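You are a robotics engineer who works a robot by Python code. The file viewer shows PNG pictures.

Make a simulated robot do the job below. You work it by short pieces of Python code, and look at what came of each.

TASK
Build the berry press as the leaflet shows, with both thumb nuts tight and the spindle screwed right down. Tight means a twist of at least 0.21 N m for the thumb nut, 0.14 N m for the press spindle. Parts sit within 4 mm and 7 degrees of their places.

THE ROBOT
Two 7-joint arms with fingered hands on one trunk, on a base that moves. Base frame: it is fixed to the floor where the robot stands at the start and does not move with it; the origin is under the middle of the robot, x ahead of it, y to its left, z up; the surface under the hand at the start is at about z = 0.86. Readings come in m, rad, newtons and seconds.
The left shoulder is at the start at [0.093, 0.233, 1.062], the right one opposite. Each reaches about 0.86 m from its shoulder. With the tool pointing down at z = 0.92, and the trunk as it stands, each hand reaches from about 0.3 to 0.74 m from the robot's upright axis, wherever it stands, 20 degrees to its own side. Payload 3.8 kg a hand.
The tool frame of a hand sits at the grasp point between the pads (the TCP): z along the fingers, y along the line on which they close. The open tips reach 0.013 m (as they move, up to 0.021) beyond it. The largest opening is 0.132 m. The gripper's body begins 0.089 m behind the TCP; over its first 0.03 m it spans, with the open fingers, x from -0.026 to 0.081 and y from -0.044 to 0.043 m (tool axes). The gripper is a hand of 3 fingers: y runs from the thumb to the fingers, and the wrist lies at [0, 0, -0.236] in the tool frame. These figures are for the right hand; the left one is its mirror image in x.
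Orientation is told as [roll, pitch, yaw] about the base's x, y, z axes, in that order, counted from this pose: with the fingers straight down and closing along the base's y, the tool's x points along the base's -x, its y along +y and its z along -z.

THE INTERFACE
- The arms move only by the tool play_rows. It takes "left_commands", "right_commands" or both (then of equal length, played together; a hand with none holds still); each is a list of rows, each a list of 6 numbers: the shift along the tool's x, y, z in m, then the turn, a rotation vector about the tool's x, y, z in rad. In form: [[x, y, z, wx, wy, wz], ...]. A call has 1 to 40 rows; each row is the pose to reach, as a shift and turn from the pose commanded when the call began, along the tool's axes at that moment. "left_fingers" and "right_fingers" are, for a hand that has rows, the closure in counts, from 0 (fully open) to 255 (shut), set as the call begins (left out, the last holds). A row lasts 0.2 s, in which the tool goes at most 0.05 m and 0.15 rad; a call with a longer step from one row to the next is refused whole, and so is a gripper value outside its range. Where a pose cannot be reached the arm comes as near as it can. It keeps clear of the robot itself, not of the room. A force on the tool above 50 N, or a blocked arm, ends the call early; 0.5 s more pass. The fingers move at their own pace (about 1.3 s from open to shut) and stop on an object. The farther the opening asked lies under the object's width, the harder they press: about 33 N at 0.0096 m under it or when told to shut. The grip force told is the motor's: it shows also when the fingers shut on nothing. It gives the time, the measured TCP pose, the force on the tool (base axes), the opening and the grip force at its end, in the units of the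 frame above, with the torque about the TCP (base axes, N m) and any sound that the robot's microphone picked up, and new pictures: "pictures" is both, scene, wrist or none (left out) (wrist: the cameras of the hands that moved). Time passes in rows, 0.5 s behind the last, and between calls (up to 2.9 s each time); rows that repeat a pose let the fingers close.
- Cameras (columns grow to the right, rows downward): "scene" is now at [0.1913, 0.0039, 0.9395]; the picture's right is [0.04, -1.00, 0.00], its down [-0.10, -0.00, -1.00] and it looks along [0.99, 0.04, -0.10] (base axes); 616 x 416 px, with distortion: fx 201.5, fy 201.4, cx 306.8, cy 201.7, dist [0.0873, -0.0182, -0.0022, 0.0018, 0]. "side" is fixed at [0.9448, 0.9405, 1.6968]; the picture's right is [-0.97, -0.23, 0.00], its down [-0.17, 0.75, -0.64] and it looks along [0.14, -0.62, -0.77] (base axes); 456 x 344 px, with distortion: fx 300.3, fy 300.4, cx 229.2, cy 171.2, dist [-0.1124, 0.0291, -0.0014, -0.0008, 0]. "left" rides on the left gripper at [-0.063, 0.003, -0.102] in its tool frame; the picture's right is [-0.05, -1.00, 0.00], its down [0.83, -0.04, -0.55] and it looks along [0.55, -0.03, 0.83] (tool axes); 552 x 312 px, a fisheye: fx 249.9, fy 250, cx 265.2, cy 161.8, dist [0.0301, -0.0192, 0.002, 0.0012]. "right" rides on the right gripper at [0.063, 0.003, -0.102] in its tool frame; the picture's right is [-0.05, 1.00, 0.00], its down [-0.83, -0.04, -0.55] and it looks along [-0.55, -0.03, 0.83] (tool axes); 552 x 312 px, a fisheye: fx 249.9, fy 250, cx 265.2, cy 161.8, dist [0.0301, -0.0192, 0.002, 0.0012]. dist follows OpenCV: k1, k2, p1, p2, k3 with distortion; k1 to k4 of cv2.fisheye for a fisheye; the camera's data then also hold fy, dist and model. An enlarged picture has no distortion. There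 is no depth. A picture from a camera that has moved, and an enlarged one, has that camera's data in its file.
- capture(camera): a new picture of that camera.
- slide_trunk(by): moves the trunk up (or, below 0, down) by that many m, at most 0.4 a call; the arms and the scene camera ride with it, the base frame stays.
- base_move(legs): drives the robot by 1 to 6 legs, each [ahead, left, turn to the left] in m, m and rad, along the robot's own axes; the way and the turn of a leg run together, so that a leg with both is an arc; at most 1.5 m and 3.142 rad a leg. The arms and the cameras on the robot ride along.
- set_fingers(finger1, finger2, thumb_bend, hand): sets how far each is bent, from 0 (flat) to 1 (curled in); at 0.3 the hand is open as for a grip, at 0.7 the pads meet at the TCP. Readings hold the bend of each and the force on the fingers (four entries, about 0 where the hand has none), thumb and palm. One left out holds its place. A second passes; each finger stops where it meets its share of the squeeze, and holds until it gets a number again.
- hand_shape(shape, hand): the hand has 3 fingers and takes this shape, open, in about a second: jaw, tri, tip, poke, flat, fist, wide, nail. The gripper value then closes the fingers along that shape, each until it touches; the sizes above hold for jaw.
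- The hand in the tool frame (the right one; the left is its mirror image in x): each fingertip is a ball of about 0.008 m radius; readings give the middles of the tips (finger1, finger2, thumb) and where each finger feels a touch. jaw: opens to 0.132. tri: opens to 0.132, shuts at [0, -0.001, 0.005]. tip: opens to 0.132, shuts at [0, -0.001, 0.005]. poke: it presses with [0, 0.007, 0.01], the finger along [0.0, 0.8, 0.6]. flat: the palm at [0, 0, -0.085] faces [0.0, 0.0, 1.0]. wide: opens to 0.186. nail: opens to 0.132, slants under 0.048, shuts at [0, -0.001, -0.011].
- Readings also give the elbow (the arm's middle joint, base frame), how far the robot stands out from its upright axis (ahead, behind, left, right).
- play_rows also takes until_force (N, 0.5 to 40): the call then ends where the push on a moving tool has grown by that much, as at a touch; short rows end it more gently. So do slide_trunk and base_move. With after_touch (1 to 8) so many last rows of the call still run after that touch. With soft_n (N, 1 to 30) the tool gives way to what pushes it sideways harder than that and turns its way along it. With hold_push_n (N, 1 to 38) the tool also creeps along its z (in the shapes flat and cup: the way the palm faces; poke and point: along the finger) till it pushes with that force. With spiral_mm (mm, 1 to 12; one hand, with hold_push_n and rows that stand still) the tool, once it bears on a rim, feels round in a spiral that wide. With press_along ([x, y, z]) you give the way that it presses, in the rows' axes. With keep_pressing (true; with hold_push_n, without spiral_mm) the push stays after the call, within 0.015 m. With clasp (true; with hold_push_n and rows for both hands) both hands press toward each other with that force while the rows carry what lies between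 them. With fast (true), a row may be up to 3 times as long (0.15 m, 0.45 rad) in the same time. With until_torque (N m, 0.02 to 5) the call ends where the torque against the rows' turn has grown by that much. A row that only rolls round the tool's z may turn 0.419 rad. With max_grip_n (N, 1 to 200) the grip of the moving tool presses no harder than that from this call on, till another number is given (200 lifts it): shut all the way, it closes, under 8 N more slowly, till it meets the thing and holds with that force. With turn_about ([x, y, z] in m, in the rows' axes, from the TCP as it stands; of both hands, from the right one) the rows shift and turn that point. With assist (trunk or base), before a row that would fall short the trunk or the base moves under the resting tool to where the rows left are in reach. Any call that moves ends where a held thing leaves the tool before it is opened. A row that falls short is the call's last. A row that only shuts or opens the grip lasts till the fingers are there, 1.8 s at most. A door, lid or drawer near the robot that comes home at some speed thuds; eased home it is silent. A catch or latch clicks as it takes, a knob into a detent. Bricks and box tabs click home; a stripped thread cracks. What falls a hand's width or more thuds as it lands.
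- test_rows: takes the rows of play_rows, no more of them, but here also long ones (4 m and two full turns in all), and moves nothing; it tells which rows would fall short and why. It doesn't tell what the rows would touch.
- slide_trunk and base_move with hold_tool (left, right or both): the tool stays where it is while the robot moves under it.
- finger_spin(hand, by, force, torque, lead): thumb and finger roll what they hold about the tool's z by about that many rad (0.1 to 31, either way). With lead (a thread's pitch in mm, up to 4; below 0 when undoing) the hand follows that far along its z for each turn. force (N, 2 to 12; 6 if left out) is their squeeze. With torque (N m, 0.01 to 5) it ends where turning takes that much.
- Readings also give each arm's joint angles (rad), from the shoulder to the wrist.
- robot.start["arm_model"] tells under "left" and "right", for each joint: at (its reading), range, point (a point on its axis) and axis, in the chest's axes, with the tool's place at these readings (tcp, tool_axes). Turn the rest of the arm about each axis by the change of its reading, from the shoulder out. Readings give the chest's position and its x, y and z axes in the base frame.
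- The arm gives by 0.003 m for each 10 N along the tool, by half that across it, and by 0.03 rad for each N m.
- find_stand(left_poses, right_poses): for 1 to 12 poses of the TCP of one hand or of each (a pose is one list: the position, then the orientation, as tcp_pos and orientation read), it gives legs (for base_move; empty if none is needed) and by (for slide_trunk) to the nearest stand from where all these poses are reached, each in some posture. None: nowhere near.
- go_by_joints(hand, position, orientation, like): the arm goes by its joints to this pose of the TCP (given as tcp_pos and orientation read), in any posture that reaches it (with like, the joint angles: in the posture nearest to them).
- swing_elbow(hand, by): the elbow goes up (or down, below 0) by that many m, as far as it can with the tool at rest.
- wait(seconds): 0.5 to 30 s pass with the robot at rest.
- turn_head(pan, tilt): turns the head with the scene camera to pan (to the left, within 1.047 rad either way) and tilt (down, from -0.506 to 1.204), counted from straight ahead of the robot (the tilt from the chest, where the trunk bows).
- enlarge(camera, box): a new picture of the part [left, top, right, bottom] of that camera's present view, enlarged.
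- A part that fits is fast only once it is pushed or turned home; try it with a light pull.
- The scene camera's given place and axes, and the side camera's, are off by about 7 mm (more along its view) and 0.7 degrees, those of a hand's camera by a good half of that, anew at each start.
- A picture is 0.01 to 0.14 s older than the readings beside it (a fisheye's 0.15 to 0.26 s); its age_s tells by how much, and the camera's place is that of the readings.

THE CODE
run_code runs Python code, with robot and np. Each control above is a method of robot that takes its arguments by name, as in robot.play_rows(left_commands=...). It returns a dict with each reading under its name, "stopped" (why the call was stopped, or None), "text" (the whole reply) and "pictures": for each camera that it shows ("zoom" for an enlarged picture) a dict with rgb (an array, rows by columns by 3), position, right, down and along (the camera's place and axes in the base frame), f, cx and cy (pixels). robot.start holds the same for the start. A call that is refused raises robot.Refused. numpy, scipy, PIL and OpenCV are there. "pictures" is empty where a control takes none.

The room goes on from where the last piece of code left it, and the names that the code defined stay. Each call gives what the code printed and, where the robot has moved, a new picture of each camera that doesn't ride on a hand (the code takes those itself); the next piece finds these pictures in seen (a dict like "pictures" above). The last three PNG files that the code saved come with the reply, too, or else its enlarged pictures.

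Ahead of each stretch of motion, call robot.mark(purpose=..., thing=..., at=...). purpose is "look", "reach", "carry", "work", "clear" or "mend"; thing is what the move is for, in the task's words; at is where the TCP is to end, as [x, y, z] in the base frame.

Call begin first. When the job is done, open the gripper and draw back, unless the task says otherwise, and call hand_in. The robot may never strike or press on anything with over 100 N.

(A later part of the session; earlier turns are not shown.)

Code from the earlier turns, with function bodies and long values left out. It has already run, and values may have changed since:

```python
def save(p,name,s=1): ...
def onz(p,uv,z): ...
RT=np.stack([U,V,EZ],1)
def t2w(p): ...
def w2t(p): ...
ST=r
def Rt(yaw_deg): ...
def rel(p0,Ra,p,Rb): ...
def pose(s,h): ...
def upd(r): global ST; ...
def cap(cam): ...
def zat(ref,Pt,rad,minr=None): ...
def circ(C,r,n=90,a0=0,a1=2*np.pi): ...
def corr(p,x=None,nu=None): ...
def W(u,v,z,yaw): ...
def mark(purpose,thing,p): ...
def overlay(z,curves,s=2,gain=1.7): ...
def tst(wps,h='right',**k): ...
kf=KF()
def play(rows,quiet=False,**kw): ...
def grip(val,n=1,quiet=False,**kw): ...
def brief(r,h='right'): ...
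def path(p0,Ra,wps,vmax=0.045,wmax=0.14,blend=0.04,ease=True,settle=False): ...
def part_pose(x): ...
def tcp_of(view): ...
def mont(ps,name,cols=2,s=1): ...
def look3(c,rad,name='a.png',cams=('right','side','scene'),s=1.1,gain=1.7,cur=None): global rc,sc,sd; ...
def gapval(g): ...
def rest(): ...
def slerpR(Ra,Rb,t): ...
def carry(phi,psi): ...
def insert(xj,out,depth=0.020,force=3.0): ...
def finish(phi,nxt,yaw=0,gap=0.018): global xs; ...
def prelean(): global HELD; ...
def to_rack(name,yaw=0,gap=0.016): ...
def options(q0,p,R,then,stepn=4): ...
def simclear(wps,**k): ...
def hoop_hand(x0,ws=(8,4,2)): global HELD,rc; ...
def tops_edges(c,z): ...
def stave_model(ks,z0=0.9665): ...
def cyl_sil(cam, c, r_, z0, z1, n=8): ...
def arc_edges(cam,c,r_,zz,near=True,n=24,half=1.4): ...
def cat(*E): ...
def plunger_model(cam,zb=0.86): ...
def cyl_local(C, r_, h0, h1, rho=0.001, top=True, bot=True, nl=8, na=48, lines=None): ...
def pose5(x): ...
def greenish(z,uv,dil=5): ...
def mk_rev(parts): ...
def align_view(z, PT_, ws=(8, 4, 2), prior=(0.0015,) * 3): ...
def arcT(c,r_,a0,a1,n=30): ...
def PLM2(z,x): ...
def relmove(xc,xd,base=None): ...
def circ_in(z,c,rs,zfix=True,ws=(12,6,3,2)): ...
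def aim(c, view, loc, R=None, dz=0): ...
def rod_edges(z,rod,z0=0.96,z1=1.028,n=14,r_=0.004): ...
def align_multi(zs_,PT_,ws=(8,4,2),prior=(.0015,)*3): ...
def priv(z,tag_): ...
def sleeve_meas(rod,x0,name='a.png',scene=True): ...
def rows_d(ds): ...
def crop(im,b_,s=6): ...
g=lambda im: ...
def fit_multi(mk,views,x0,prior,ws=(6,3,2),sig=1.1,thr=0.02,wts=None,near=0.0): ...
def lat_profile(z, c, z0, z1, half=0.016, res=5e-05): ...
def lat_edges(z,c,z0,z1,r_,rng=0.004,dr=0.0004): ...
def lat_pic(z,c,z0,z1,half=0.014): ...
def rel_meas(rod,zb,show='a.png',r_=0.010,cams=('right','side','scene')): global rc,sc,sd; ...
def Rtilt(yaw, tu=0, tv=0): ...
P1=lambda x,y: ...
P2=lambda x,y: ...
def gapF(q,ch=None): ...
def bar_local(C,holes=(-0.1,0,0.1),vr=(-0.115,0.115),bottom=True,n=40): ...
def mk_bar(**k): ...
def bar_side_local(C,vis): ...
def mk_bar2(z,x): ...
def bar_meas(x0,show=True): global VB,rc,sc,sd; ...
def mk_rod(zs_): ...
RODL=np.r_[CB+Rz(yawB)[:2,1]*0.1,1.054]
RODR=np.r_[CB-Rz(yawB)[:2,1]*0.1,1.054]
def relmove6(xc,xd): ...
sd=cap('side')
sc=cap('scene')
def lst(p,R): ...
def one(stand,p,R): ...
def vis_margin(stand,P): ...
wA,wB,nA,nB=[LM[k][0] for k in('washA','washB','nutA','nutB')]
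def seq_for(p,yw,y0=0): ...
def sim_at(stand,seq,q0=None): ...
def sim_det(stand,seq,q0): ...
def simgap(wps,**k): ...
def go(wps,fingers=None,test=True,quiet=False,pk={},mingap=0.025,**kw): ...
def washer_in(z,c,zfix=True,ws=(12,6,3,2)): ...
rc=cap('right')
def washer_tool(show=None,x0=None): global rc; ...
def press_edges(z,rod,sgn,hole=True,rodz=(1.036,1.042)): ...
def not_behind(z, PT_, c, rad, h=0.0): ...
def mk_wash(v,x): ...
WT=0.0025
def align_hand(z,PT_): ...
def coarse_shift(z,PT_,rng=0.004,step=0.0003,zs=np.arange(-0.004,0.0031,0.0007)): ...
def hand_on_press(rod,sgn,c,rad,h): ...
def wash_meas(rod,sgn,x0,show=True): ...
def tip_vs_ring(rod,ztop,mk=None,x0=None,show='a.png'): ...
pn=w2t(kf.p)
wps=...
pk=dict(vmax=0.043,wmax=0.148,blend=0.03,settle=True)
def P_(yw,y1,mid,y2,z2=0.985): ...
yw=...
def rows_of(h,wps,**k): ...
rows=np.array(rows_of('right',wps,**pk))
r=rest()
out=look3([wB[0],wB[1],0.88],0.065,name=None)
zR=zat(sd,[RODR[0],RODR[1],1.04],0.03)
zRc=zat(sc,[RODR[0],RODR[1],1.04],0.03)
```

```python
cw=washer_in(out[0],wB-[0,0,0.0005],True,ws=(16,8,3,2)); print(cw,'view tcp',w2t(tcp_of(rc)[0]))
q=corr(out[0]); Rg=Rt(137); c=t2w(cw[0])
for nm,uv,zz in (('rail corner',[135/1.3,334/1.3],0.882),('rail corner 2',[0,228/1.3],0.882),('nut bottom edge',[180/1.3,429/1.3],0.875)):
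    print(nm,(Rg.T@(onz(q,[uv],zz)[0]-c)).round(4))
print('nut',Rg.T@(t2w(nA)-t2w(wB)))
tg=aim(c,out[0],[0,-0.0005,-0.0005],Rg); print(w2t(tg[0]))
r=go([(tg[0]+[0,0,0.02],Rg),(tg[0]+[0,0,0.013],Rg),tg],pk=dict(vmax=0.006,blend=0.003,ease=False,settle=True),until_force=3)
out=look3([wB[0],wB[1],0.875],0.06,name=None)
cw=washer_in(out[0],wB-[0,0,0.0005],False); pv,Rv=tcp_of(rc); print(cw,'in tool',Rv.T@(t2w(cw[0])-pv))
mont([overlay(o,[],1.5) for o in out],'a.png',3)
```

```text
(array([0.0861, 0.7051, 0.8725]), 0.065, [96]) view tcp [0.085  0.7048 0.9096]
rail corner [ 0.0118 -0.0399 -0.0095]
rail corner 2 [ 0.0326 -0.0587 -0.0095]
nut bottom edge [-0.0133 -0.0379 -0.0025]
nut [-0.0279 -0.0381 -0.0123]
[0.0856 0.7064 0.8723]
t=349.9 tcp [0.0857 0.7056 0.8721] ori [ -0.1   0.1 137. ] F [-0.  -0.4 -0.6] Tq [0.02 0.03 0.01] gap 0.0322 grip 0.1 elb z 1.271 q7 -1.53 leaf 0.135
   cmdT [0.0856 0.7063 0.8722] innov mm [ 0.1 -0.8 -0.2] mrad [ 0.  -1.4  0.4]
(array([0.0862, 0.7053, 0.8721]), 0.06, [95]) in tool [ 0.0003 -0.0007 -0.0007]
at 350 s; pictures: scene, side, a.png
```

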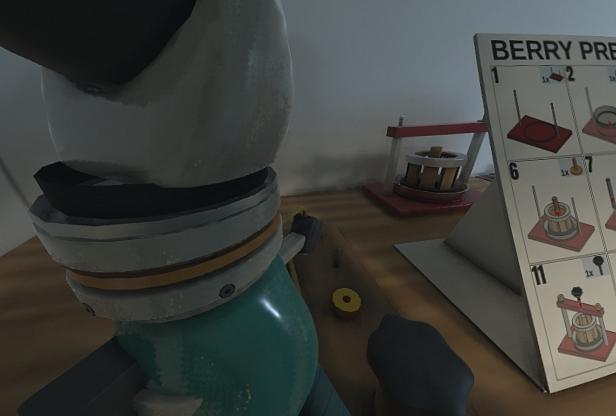

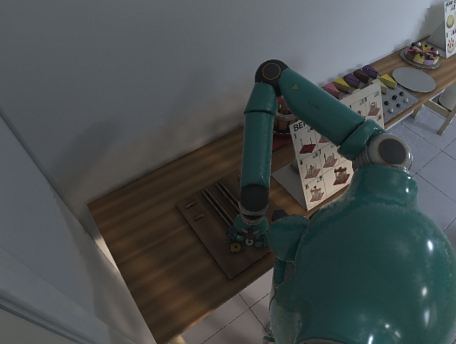

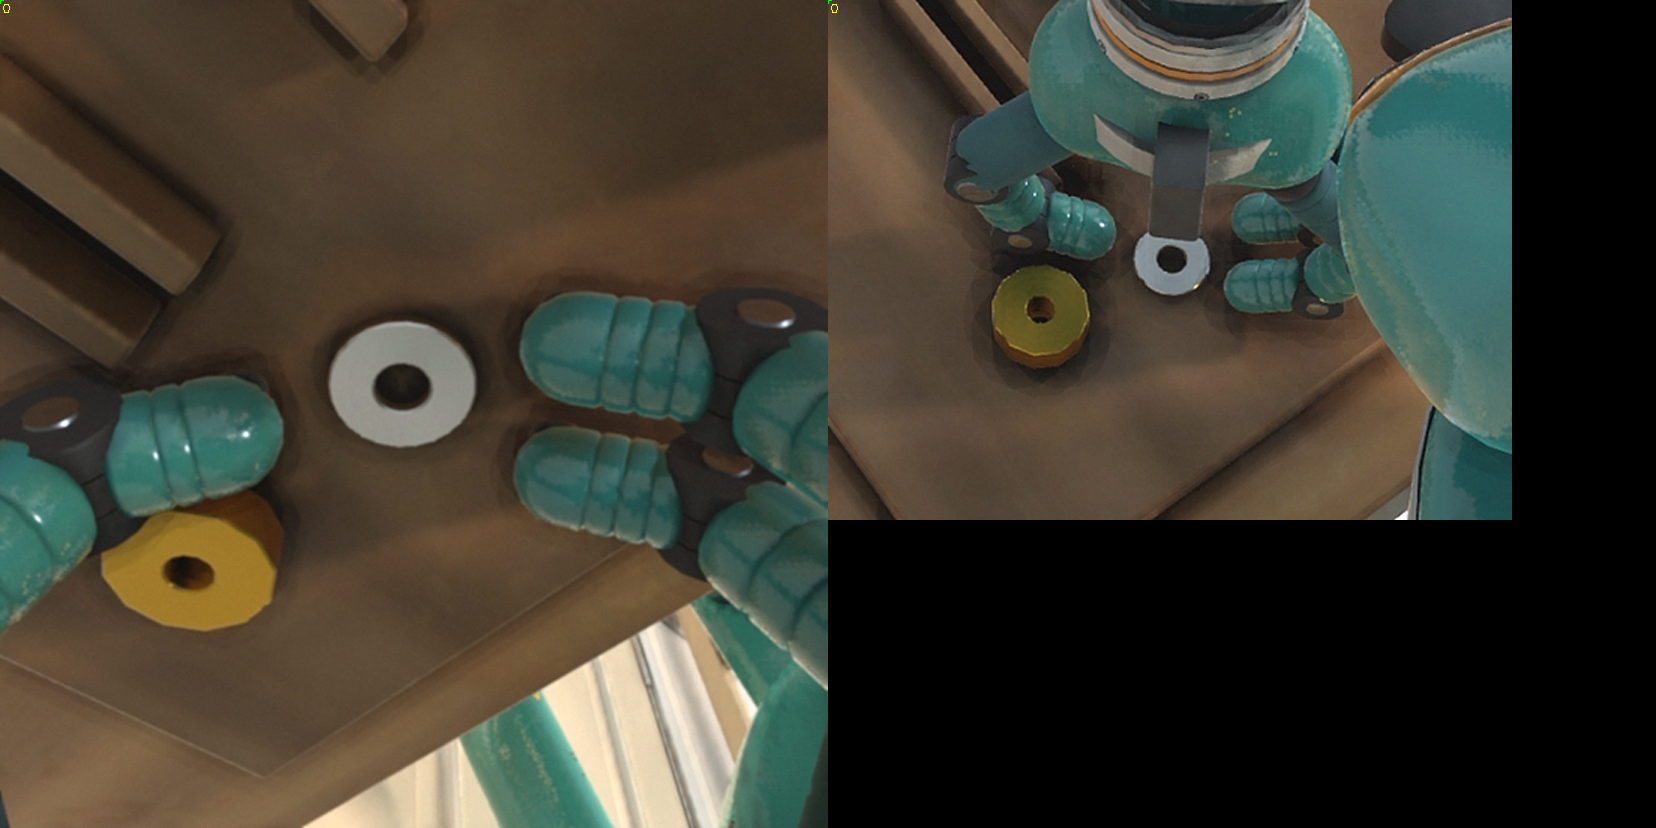

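```python
r=play(rows_d([(0,0,-0.0015)]+[(0,0,-0.0025)]*5),hold_push_n=3); print(r['right_finger forces'],r.get('right_touch'))
if r['right_force'][2]<1.8: r=play([[0.0]*6]*3,hold_push_n=3); print(r['right_finger forces'],r.get('right_touch'))
tc=r.get('right_touch'); assert tc and sum(t is not None and t[2]>-0.005 for t in tc)>=2
r=play([[0.0]*6]*6,right_fingers=255,max_grip_n=5,hold_push_n=3); print(r['right_fingertips'],r['right_finger forces'],r.get('right_touch'))
assert r['right_gripper_force']>3.5 and 0.010<r['right_finger_gap']<0.018
mark('carry','washer',[RODL[0],RODL[1],1.032])
r=play(rows_d([(0,0,zz) for zz in (0.008,0.016,0.024,0.032)])); print(r['right_fingertips'],r['right_finger forces'],r.get('right_touch'))
xw,wt,z=washer_tool('a.png')
```

```text
t=351.2 tcp [0.0852 0.706  0.8671] ori [ -0.1   0.1 137. ] F [-0.2 -0.3  2.2] Tq [-0.01  0.03  0.  ] gap 0.0341 grip 0.0 elb z 1.269 q7 -1.52 leaf 0.133
   cmdT [0.0856 0.7063 0.8665] innov mm [-0.4 -0.3 -3.3] mrad [ 0.1 -1.2  0.3]
[1.0, 1.1, 0.0, 0.0, 0.8, 0.0] [[0.0109, 0.0214, -0.003], [-0.0121, 0.0198, -0.0032], [0.0, -0.026, -0.0032]]
t=352.9 tcp [0.0846 0.7061 0.8669] ori [ -0.1   0.1 137. ] F [-0.1  1.   0.9] Tq [ 0.   -0.05  0.02] gap 0.0137 grip 4.0 elb z 1.266 q7 -1.52 leaf 0.132
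   cmdT [0.0854 0.7062 0.8669] innov mm [-1.  -0.2  0.4] mrad [ 0.1 -1.1  0.2]
[[0.0119, 0.0132, -0.0108], [-0.0112, 0.0139, -0.0106], [-0.0001, -0.019, -0.0121]] [2.2, 2.8, 0.0, 0.1, 4.7, 0.1] [[0.007, 0.0082, -0.0039], [-0.0073, 0.0096, -0.0044], [-0.0019, -0.0124, -0.0047]]
t=354.0 tcp [0.0849 0.7045 0.8995] ori [ -0.1   0.1 137. ] F [-1.1  0.1 -0.4] Tq [0.01 0.01 0.03] gap 0.0128 grip 4.7 elb z 1.292 q7 -1.56 leaf 0.149
   cmdT [0.0854 0.706  0.8992] innov mm [-0.5 -1.7  0.6] mrad [ 0.8 -1.7  0.1]
[[0.0119, 0.0132, -0.0108], [-0.0112, 0.0139, -0.0106], [0.0009, -0.0191, -0.0114]] [1.9, 2.5, 0.0, 0.0, 4.5, 0.0] [[0.0078, 0.0061, -0.0036], [-0.0066, 0.0092, -0.0025], [-0.0025, -0.0128, -0.0044]]
washer [0.0854 0.707  0.9043] [ 0.6 -0.2] 0.045 [51] in tool [-0.0008 -0.0019 -0.0046]
at 354 s; pictures: scene, side, a.png
```

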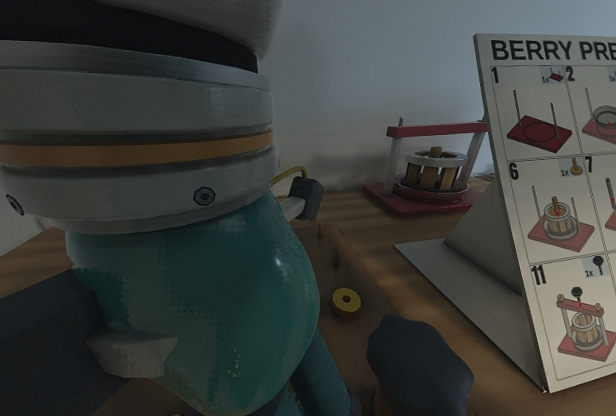

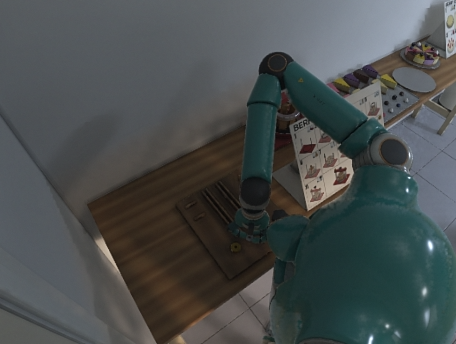

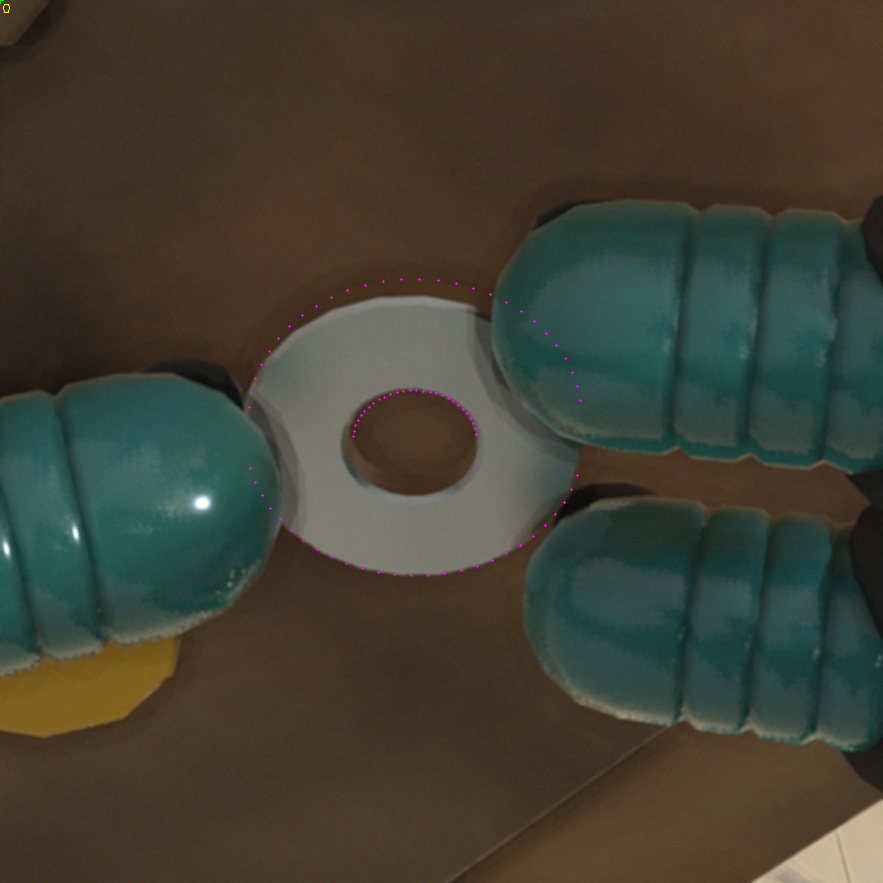

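```python
wt=np.array([-0.0003,-0.0019,-0.0058]); Rg=Rt(45); hv=(t2w([RODL[0],RODL[1],1.054+0.004+WT])-Rg@wt,Rg); print(w2t(hv[0]))
wps=[W(wB[0]+0.03,wB[1]-0.005,0.985,128),W(0.31,0.55,1.085,75),(hv[0]+[0,0,0.033],Rg),hv]
pk=dict(vmax=0.04,blend=0.03,settle=True); print(simgap(wps,**pk))
r=go(wps,pk=pk); r=rest(); print(r['right_finger forces'],r['right_joint angles'])
out=look3([RODL[0],RODL[1],1.052],0.03,name=None)
mont([overlay(out[0],[],1.45)]+[lat_pic(z,RODL,1.03,1.07,0.02) for z in out[1:]],'b.png',3,s=0.79)
d=tip_vs_ring(RODL,1.0605)
```

```text
[0.414  0.3869 1.0547]
(np.float64(0.07), array([ 2.0133,  1.7042, -1.9781,  1.5544,  1.9235, -1.4532, -1.7436]))
t=358.4 tcp [0.4159 0.387  1.0525] ori [-0.1 -0.1 45.1] F [ 0.3 -0.4  1.4] Tq [ 0.03 -0.02  0.  ] gap 0.0127 grip 5.0 elb z 1.315 q7 -1.74 leaf 0.180
   cmdT [0.4143 0.387  1.0539] innov mm [ 1.8  0.1 -2.2] mrad [ 0.  -1.4  1.1]
[1.4, 2.7, 0.1, 0.0, 4.0, 0.0] [1.988, 1.705, -1.951, 1.555, 1.918, -1.452, -1.744]
washer [0.4172 0.3858 1.0575] 0.049 [50] tip [0.4183 0.3854] 0.024 [14] off mm [-1.01  0.33]
at 359 s; pictures: scene, side, b.png, a.png
```

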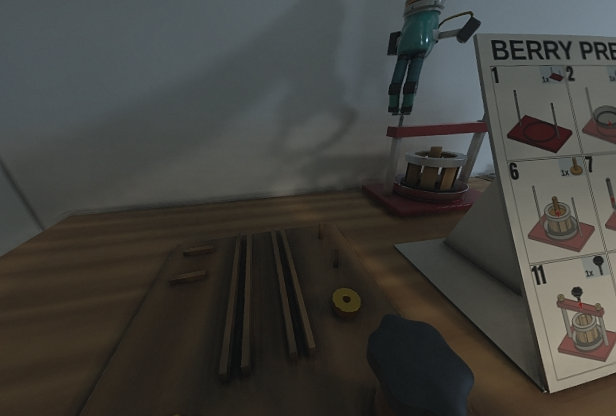

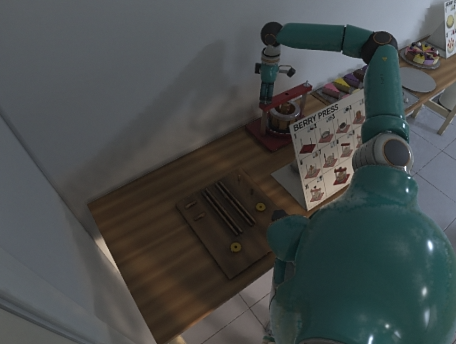

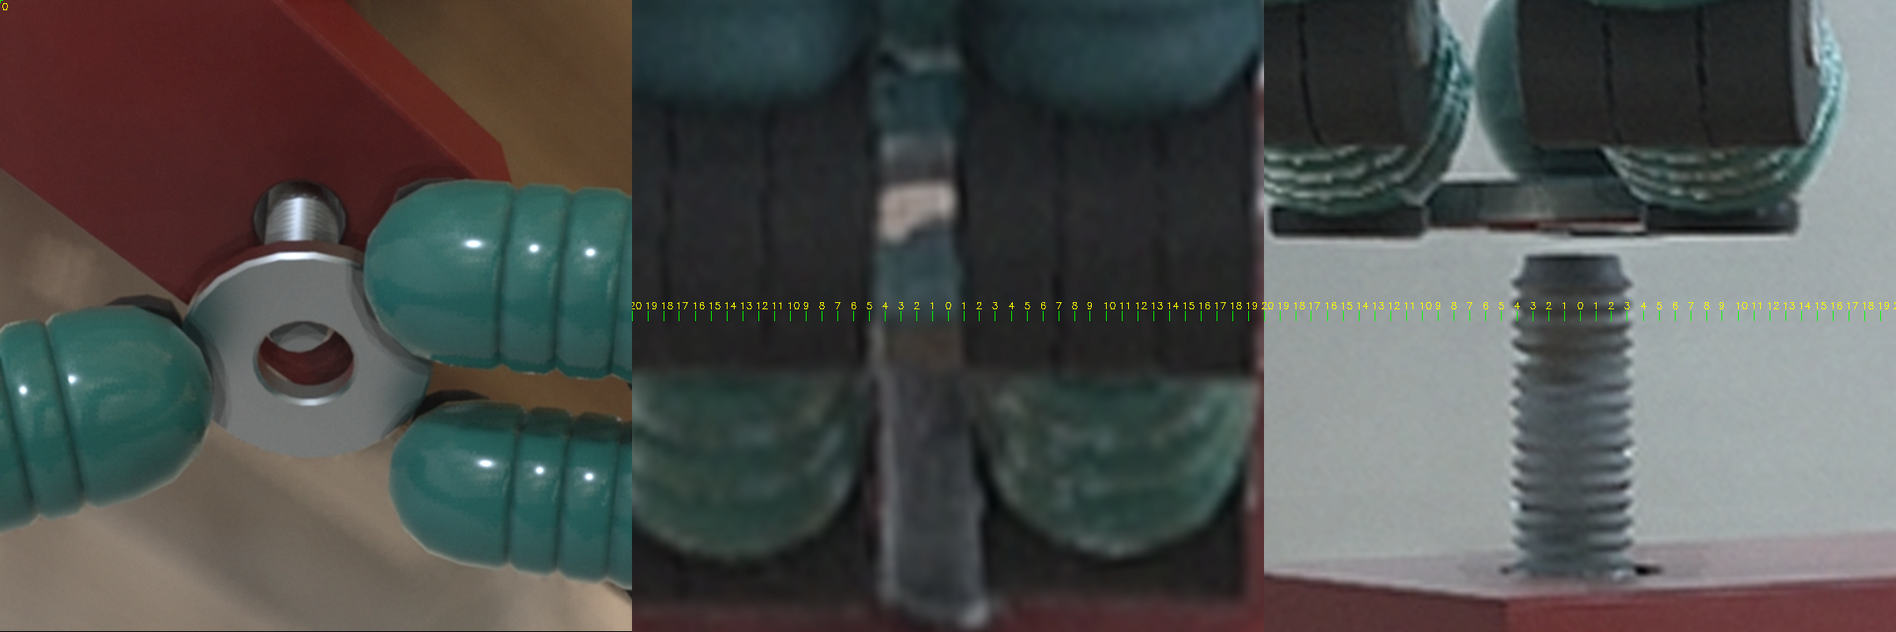

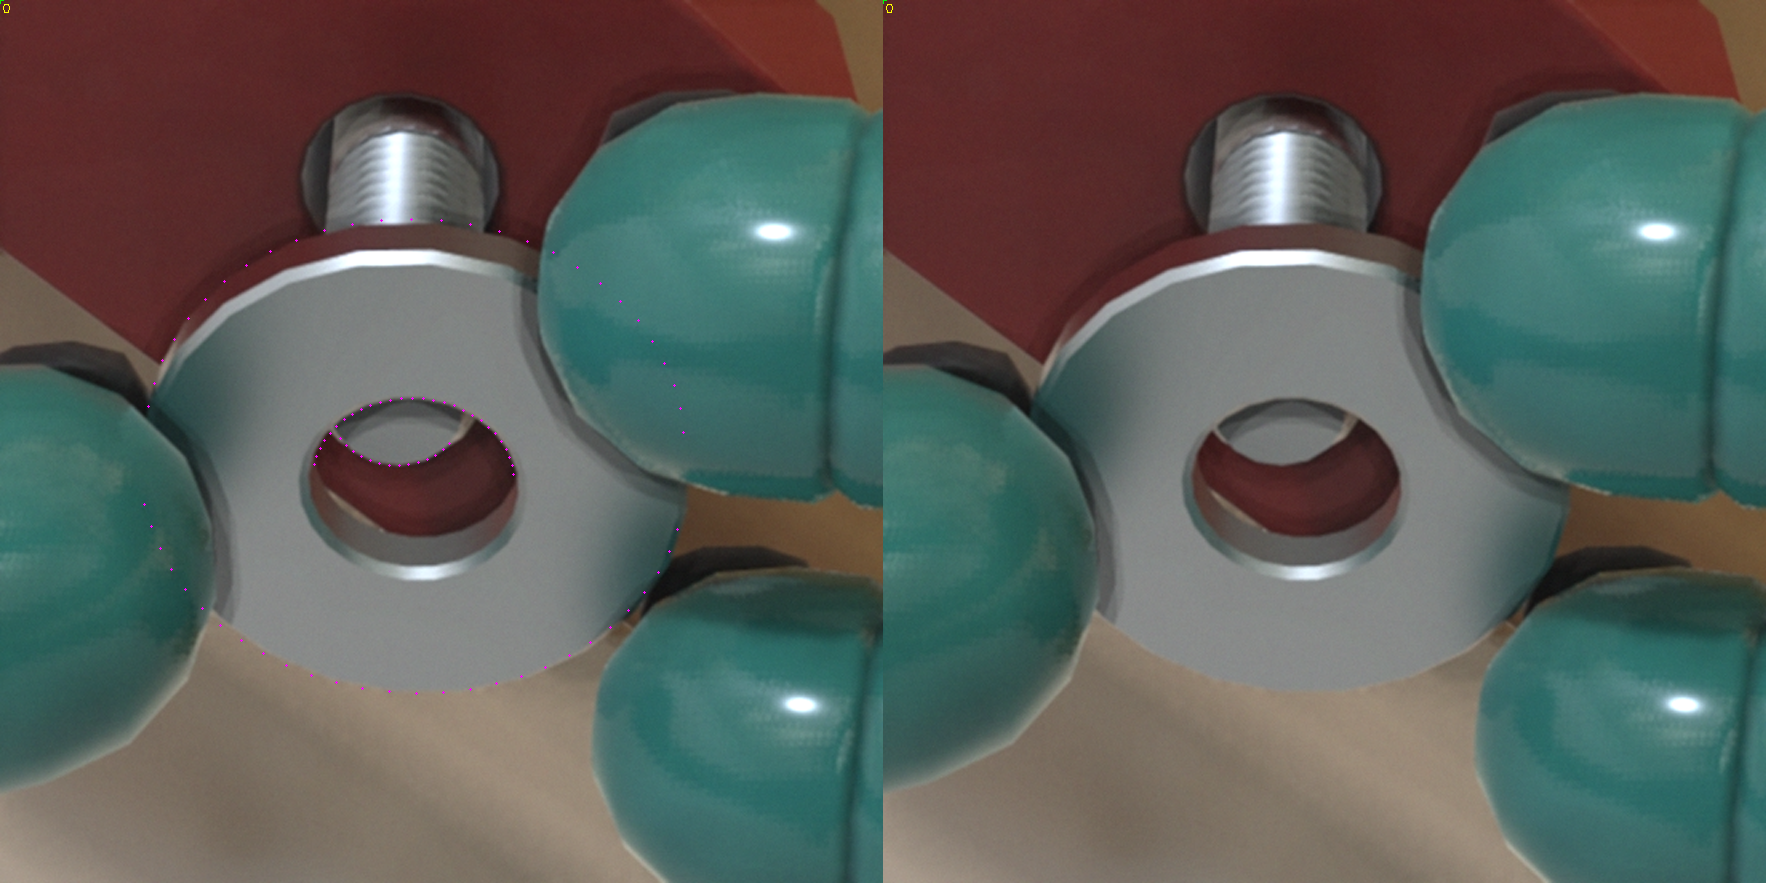

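```python
d=tip_vs_ring(RODL,1.0587,show=None)
r=play(rows_d([(-d[0]*0.8,-d[1]*0.8,-0.0003)]+[(-d[0],-d[1],-zz) for zz in (0.0009,0.002,0.0032,0.0048,0.0075,0.0115,0.0155,0.019,0.0208)]),until_force=2.5); print(r['right_finger forces'])
out=look3([RODL[0],RODL[1],1.04],0.03,name=None)
mont([overlay(out[0],[],1.45)]+[lat_pic(z,RODL,1.025,1.065,0.02) for z in out[1:]],'a.png',3,s=0.79)
```

```text
washer [0.4173 0.3858 1.0573] 0.058 [53] tip [0.4174 0.3847] 0.025 [14] off mm [-0.07  1.11]
t=361.3 tcp [0.415  0.3856 1.0305] ori [-0.1  0.1 45.1] F [ 0.1 -0.1  1.1] Tq [ 0.02 -0.02  0.02] gap 0.0128 grip 5.4 elb z 1.312 q7 -1.74 leaf 0.171
   cmdT [0.4146 0.3859 1.0322] innov mm [ 0.4 -0.4 -2.2] mrad [-1.7 -0.2  0.5]
[1.0, 3.9, 0.0, 0.0, 5.0, 0.0]
at 361 s; pictures: scene, side, a.png
```

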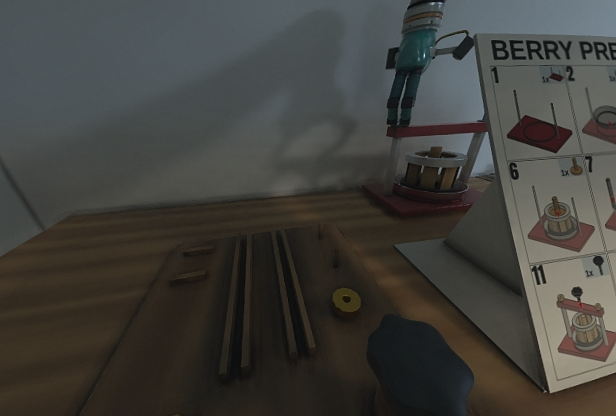

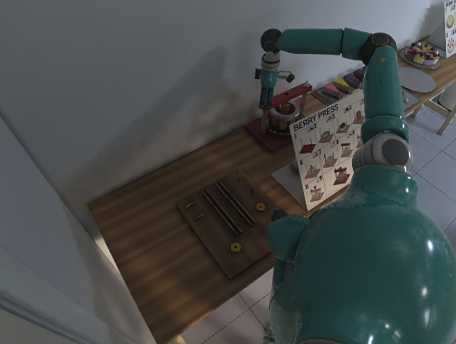

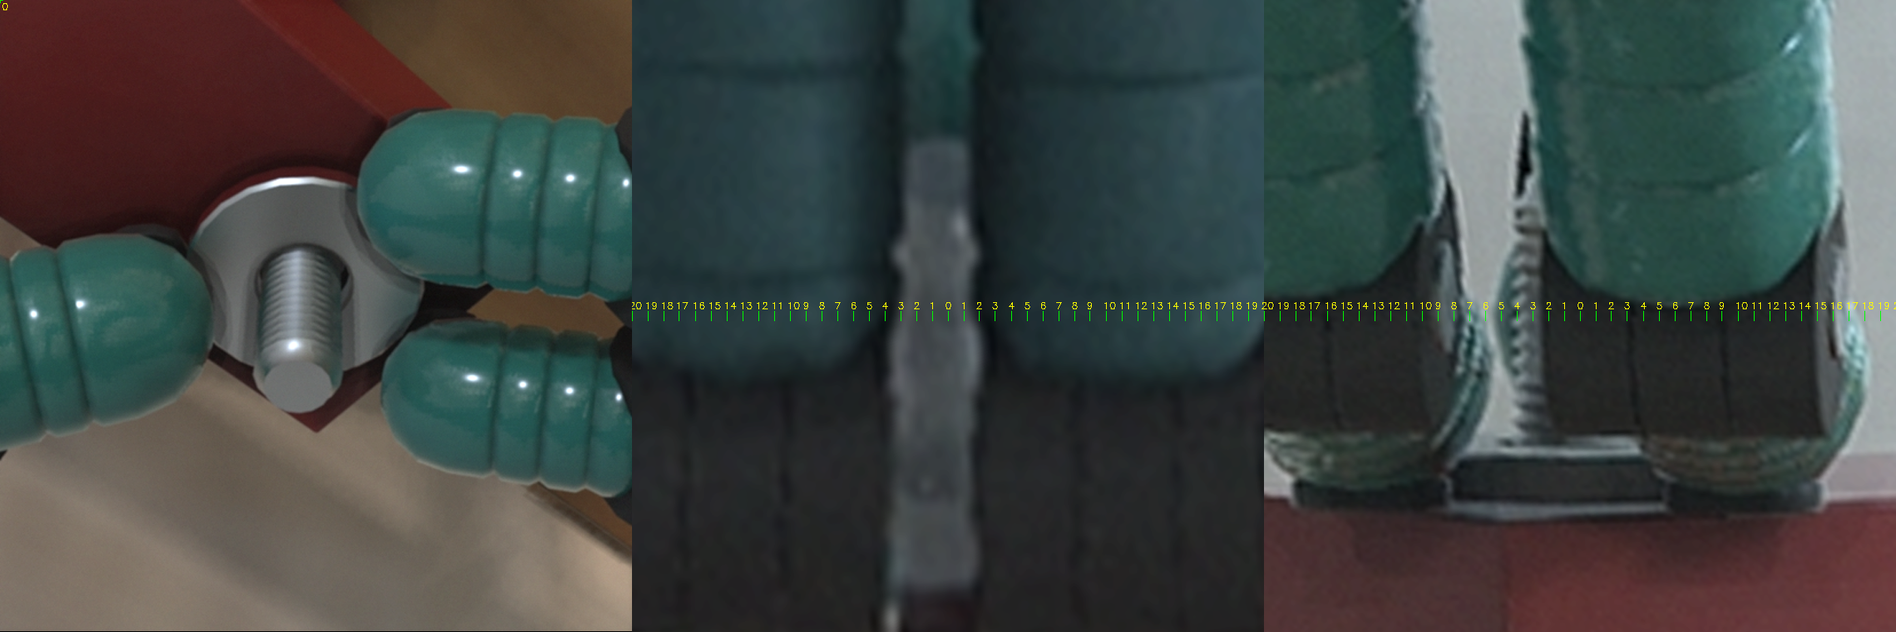

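```python
mark('clear','washer',[RODL[0],RODL[1],1.09])
r=grip(gapval(0.032)); assert r['right_finger_gap']>0.026
pn=w2t(kf.p); yw=90
mark('reach','thumb nut',[nA[0],nA[1],0.885])
wps=[W(pn[0],pn[1],1.09,47),W(0.31,0.55,1.08,62),W(nA[0]+0.025,nA[1]-0.012,0.99,yw-3),W(nA[0]+0.001,nA[1]+0.001,0.935,yw)]
pk=dict(vmax=0.043,wmax=0.148,blend=0.03,settle=True); print(tst(wps+[W(nA[0],nA[1],0.88,yw)],**pk),simgap(wps+[W(nA[0],nA[1],0.88,yw)],**pk))
r=go(wps,pk=pk)
r=upd(robot.hand_shape(shape='tip',hand='right')); SHAPE='tip'; kf.update(r); brief(r); print(r['right_fingertips'],r['right_bend'])
out=look3([nA[0],nA[1],0.88],0.04,name=None)
zR=zat(sc,[RODL[0],RODL[1],1.04],0.03)
mont([overlay(o,[circ(nA,0.0148)],1.5) for o in out],'a.png',3); mont([lat_pic(zR,RODL,1.025,1.065,0.02)],'b.png',2,s=0.7)
```

```text
grip: stop None gap 0.0304 N 0.1 tips [[0.0117, 0.0247, -0.0104], [-0.0122, 0.024, -0.01], [0.0, -0.0255, -0.0121]] ff [0.0, 0.1, 0.1, 0.0, 0.0, 0.1] bend [0.65, 0.65, 0.48] F [ 0.5  1.2 -0.4]
every row is in reach (np.float64(0.073), array([ 1.9119,  0.6237, -1.8946,  2.1781,  1.5248, -0.9558, -0.7841]))
t=367.0 tcp [0.09   0.7531 0.9351] ori [ 0.   0.3 89.9] F [-1.2 -1.1 -0.5] Tq [ 0.03 -0.04  0.  ] gap 0.0305 grip 0.0 elb z 1.329 q7 -0.86 leaf 0.181
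   cmdT [0.0902 0.7534 0.9349] innov mm [-0.2 -0.3  0.1] mrad [-5.   0.  -2.3]
t=367.9 tcp [0.0883 0.7537 0.9358] ori [ 0.   0.3 89.9] F [-0.9  0.8 -0.2] Tq [0.02 0.01 0.01] gap 0.1305 grip 0.2 elb z 1.327 q7 -0.86 leaf 0.181
[[0.0122, 0.0732, 0.0059], [-0.0118, 0.0727, 0.0063], [0.0, -0.0741, 0.005]] [0.31, 0.31, 0.31]
at 368 s; pictures: scene, side, a.png, b.png
```

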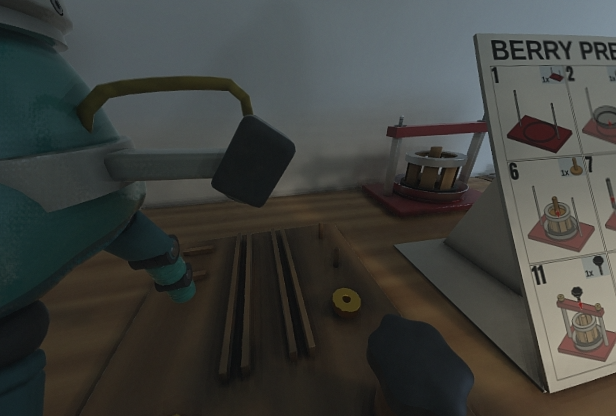

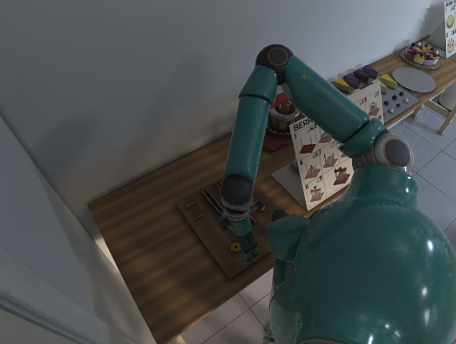

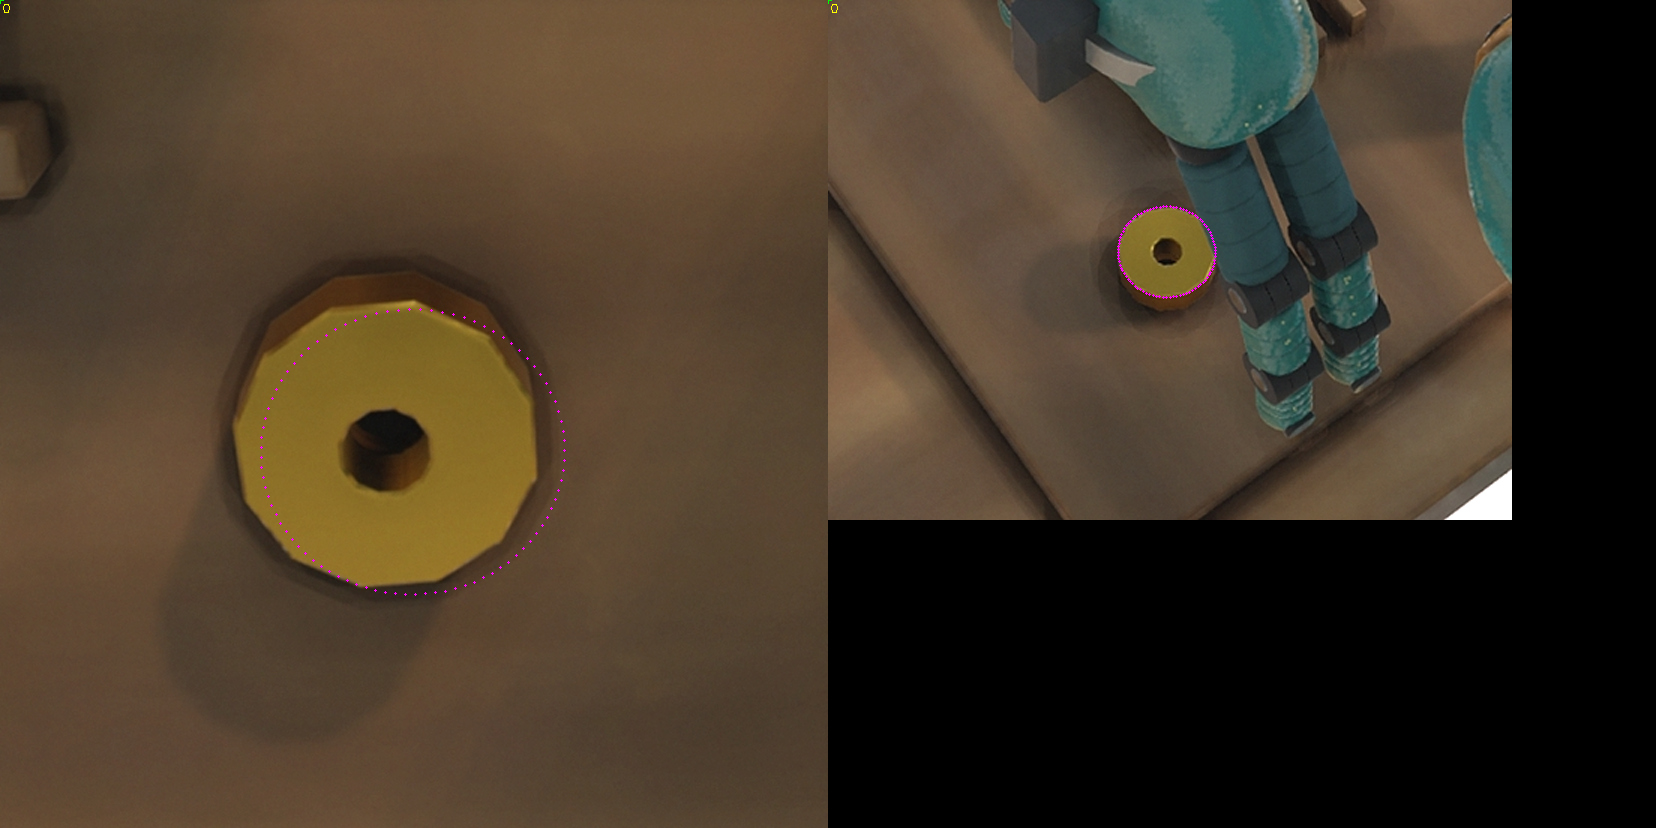

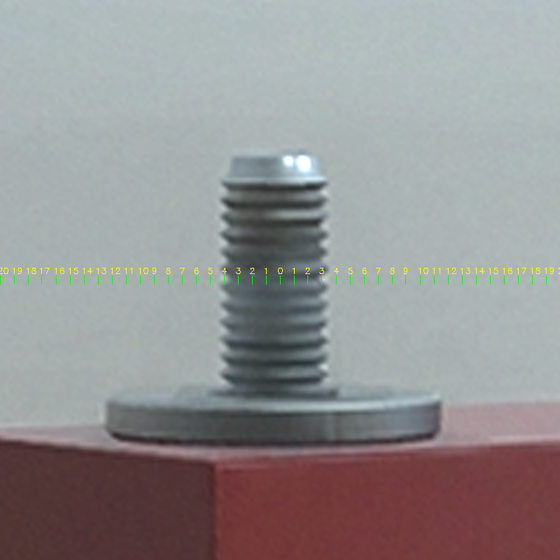

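```python
NR=0.0150; NH=0.015; ND=0.010
def nut_local(C,far_only=False,hole=True,nd=None,n=4):
    P=[];T=[]; ap=NR*np.cos(np.pi/12)
    for k in range(12):
        a=k*np.pi/6; e=np.array([np.cos(a),np.sin(a),0]); t=np.array([-e[1],e[0],0]); facing=(e@C)>ap
        for s in np.linspace(-0.0028,0.0028,n):
            if not facing: P.append(e*(ap-0.0002)+t*s);T.append(t)
            elif not far_only: P.append(e*(ap-0.0002)+t*s-[0,0,nd or ND]);T.append(t)
        if hole and (e@C)>0: P.append(e*0.0042);T.append(t)
    return np.array(P),np.array(T)
def mk_nut(v,x):
    p,R=part_pose(x); C=R.T@(corr(v)['position']-p); Pl,Tl=nut_local(C)
    return lambda y:(part_pose(y)[0]+Pl@part_pose(y)[1].T,Tl@part_pose(y)[1].T)
def nut_fit(views,c,pr=(.003,.003,.001,.3,.002,.002),ws=(8,4,2),yaws=(0,7.5,15,22.5),tilt=(0,0)):
    best=None
    for a in yaws:
        o=fit_multi(mk_nut,views,np.r_[c[:3],np.radians(a),tilt],pr,ws=ws); sc_=o[1]/max(sum(o[2]),1)
        if best is None or sc_<best[0]: best=(sc_,o)
    return best[1]
c0=circ_in(out[0],nA-[0,0,0.0005],[0.0146],ws=(24,12,5))[0]
for nd_ in (0.008,0.009,0.010,0.011,0.012):
    ND=nd_; o=nut_fit([out[0]],c0); print(nd_,o[0][:3],np.degrees(o[0][3]).round(1),o[1:])
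ND=0.010; xn=nut_fit([out[0]],c0)[0]
save(overlay(out[0],[mk_nut(out[0],xn)(xn)[0]],1.6),'a.png')
```

```text
0.008 [0.0917 0.751  0.8866] 2.0 (0.084, [52])
0.009 [0.0917 0.7513 0.8855] 14.0 (0.033, [33])
0.01 [0.0916 0.751  0.8866] 1.8 (0.04, [54])
0.011 [0.0917 0.7514 0.8859] 1.8 (0.061, [53])
0.012 [0.0917 0.7519 0.885 ] 2.0 (0.076, [50])
at 368 s; pictures: a.png
```

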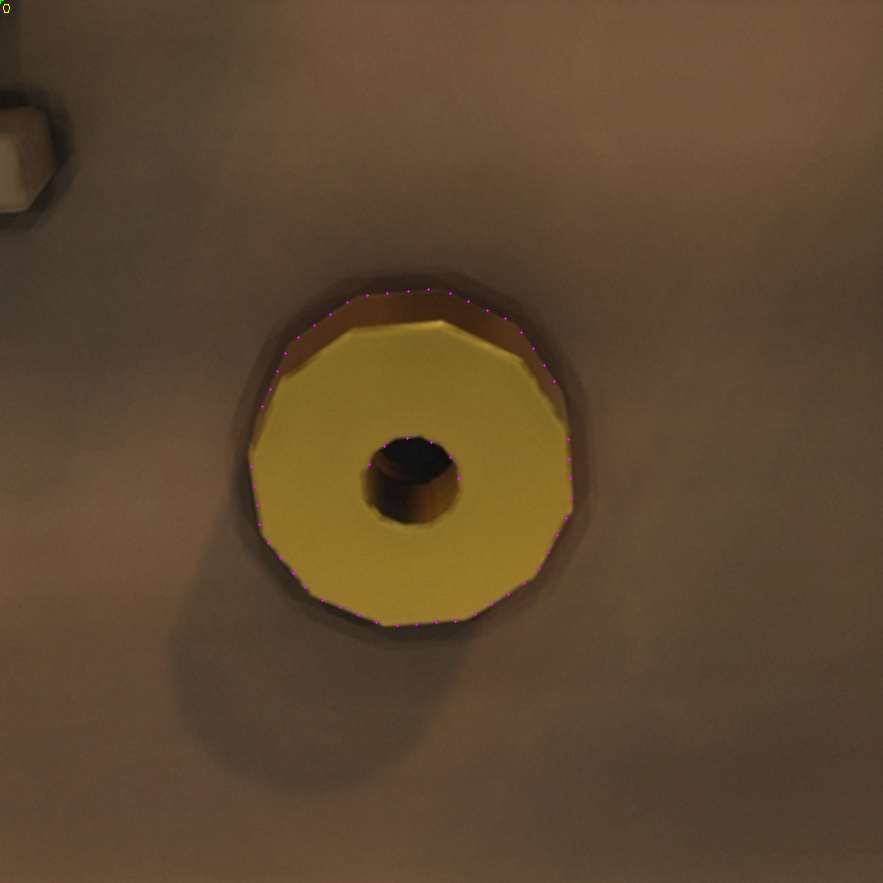

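```python
Rg=Rt(90+np.degrees(xn[3])); c=t2w([xn[0],xn[1]+0.0003,xn[2]-0.0007])
tg=aim(c,out[0],[0,0.001,-0.001],Rg); print(w2t(tg[0]))
r=go([(tg[0]+[0,0,0.025],Rg),tg],fingers=gapval(0.040),pk=dict(vmax=0.011,blend=0.006,settle=True))
r=grip(gapval(0.012),max_grip_n=11); print(r['right_touch'])
def nut_tool(show=None,x0=None):
    global rc
    rc=cap('right'); pv,Rv=tcp_of(rc); c=w2t(pv+Rv@[0,0.001,-0.001]); z=zat(rc,c,0.035); yv=np.degrees(np.arctan2(*(Rv[:,1]@RT)[1::-1]))
    x,res,n=nut_fit([z],c,pr=(.003,.003,.003,.3,.06,.06),ws=(14,7,3,2),yaws=(yv,)); p,R=part_pose(x)
    print('nut',x[:3],np.degrees(x[3:]).round(1),res,n,'in tool',Rv.T@(p-pv),'axis',Rv.T@R[:,2])
    if show: save(overlay(z,[mk_nut(z,x)(x)[0]],1.6),show)
    return x,(Rv.T@(p-pv),Rv.T@R),z
xn,HN,z=nut_tool('a.png')
```

```text
[0.0924 0.752  0.8839]
t=369.9 tcp [0.093  0.7507 0.8852] ori [ 0.1  0.1 91.9] F [ 0.1 -0.1  0. ] Tq [-0.01  0.02  0.  ] gap 0.0411 grip 3.1 elb z 1.294 q7 -0.84 leaf 0.161
   cmdT [0.0924 0.7518 0.8841] innov mm [ 0.6 -1.3  1.3] mrad [-2.1  1.9  1.3]
grip: stop None gap 0.0208 N 8.2 tips [[0.0118, 0.0159, 0.0054], [-0.0124, 0.0175, 0.0044], [-0.0005, -0.0208, 0.0038]] ff [2.8, 4.3, 0.0, 0.1, 7.0, 0.0] bend [0.65, 0.64, 0.63] F [-0.7  0.7  1.4]
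[[0.007, 0.0108, 0.0048], [-0.0095, 0.0118, 0.0054], [-0.001, -0.0148, 0.0038]]
nut [0.0929 0.7502 0.8854] [-183.1   -0.2   -1. ] 0.045 [41] in tool [-0.0003 -0.0007 -0.0006] axis [-0.0012  0.0196 -0.9998]
at 371 s; pictures: scene, side, a.png
```

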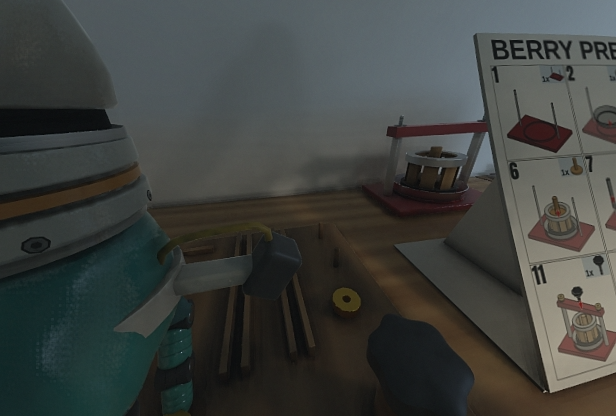

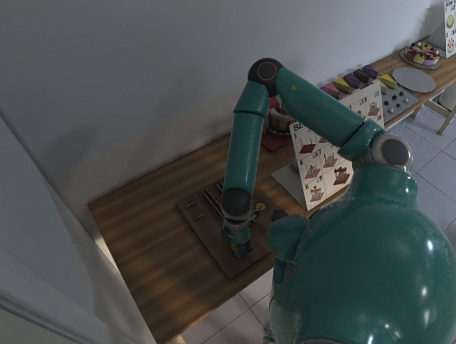

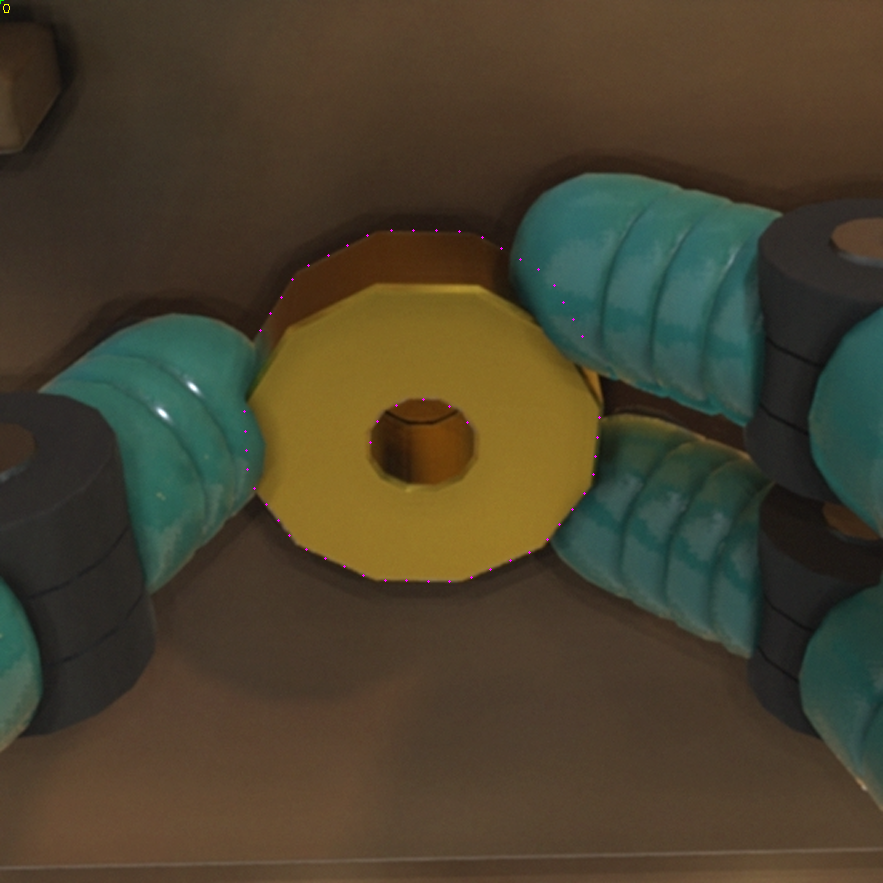

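```python
import inspect
print(brief(ST) if callable(brief) else '')
print(ST.keys())
```

```text
t=371.2 tcp [0.093  0.7508 0.8853] ori [ 0.1  0.1 91.9] F [-0.7  0.7  1.4] Tq [0.   0.01 0.  ] gap 0.0208 grip 8.2 elb z 1.294 q7 -0.84 leaf 0.161
None
dict_keys(['stopped', 'text', 'time', 'left_tcp_pos', 'left_orientation', 'left_force', 'left_mean force', 'left_ft_torque', 'left_finger_gap', 'left_gripper_force', 'left_shape', 'left_bend', 'left_finger forces', 'left_fingertips', 'left_joint angles', 'left_elbow', 'right_tcp_pos', 'right_orientation', 'right_force', 'right_mean force', 'right_ft_torque', 'right_finger_gap', 'right_gripper_force', 'right_shape', 'right_bend', 'right_finger forces', 'right_fingertips', 'right_touch', 'right_joint angles', 'right_elbow', "right joints allow a turn about the tool's z of", 'trunk travel left (down, up)', 'robot x, y, heading', 'stands out', 'chest position', 'chest axes', 'head pan, tilt', 'pictures'])
at 371 s; pictures: none, as the robot has not moved
```

```python
pn,Rn=HN[0],HN[1]
Rg=Rt(90)
# TCP so that the nut's bottom centre is over the rod
nb_tool=pn+Rn@np.array([0,0,-0.015])
print('nut bottom in tool',nb_tool)
tg=t2w([RODL[0],RODL[1],1.054+0.006])-Rg@nb_tool
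print(w2t(tg))
wps=[W(0.093,0.7508,0.91,91.9),W(0.115,0.74,0.99,91.5),W(0.31,0.55,1.095,90),(tg+[0,0,0.025],Rg),(tg,Rg)]
print(tst(wps)); m,q=simgap(wps); print(m,q.round(2))
print(len(rows_of('right',wps)))
```

```text
nut bottom in tool [-0.0003 -0.001   0.0144]
[0.4146 0.3855 1.0744]
every row is in reach
0.073 [ 2.    1.71 -1.9   1.53  1.92 -1.52 -2.53]
16
at 371 s; pictures: scene, side
```

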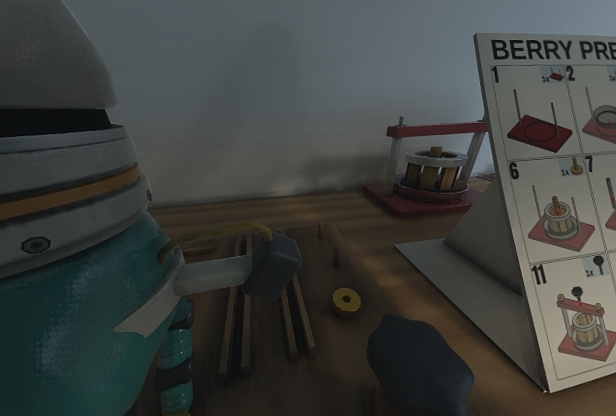

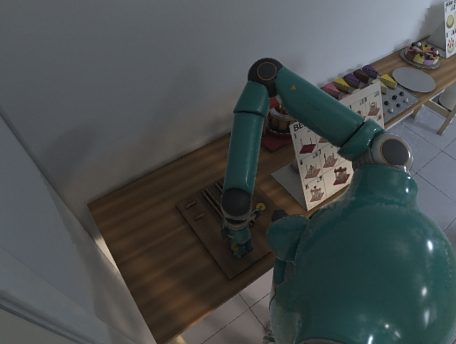

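```python
mark('carry','thumb nut',w2t(tg)-[0,0,0.006])
r=go(wps,pk=dict(settle=True)) if 'settle' in inspect.signature(path).parameters else go(wps)
r=rest(); brief(r)
zs=look3([RODL[0],RODL[1],1.058],0.03)
```

```text
t=375.4 tcp [0.4142 0.3863 1.0723] ori [ 0.1 -0.1 90. ] F [ 0.9  0.  -0.8] Tq [ 0.01 -0.01  0.  ] gap 0.0216 grip 7.7 elb z 1.314 q7 -2.53 leaf 0.184
   cmdT [0.4146 0.3856 1.074 ] innov mm [-0.4  0.8 -2.1] mrad [ 2.   2.  -0.3]
t=375.9 tcp [0.4141 0.3864 1.0724] ori [ 0.1 -0.1 90. ] F [ 0.5 -0.5 -0.4] Tq [-0.01 -0.01 -0.01] gap 0.0216 grip 7.3 elb z 1.314 q7 -2.53 leaf 0.184
at 376 s; pictures: scene, side, a.png
```

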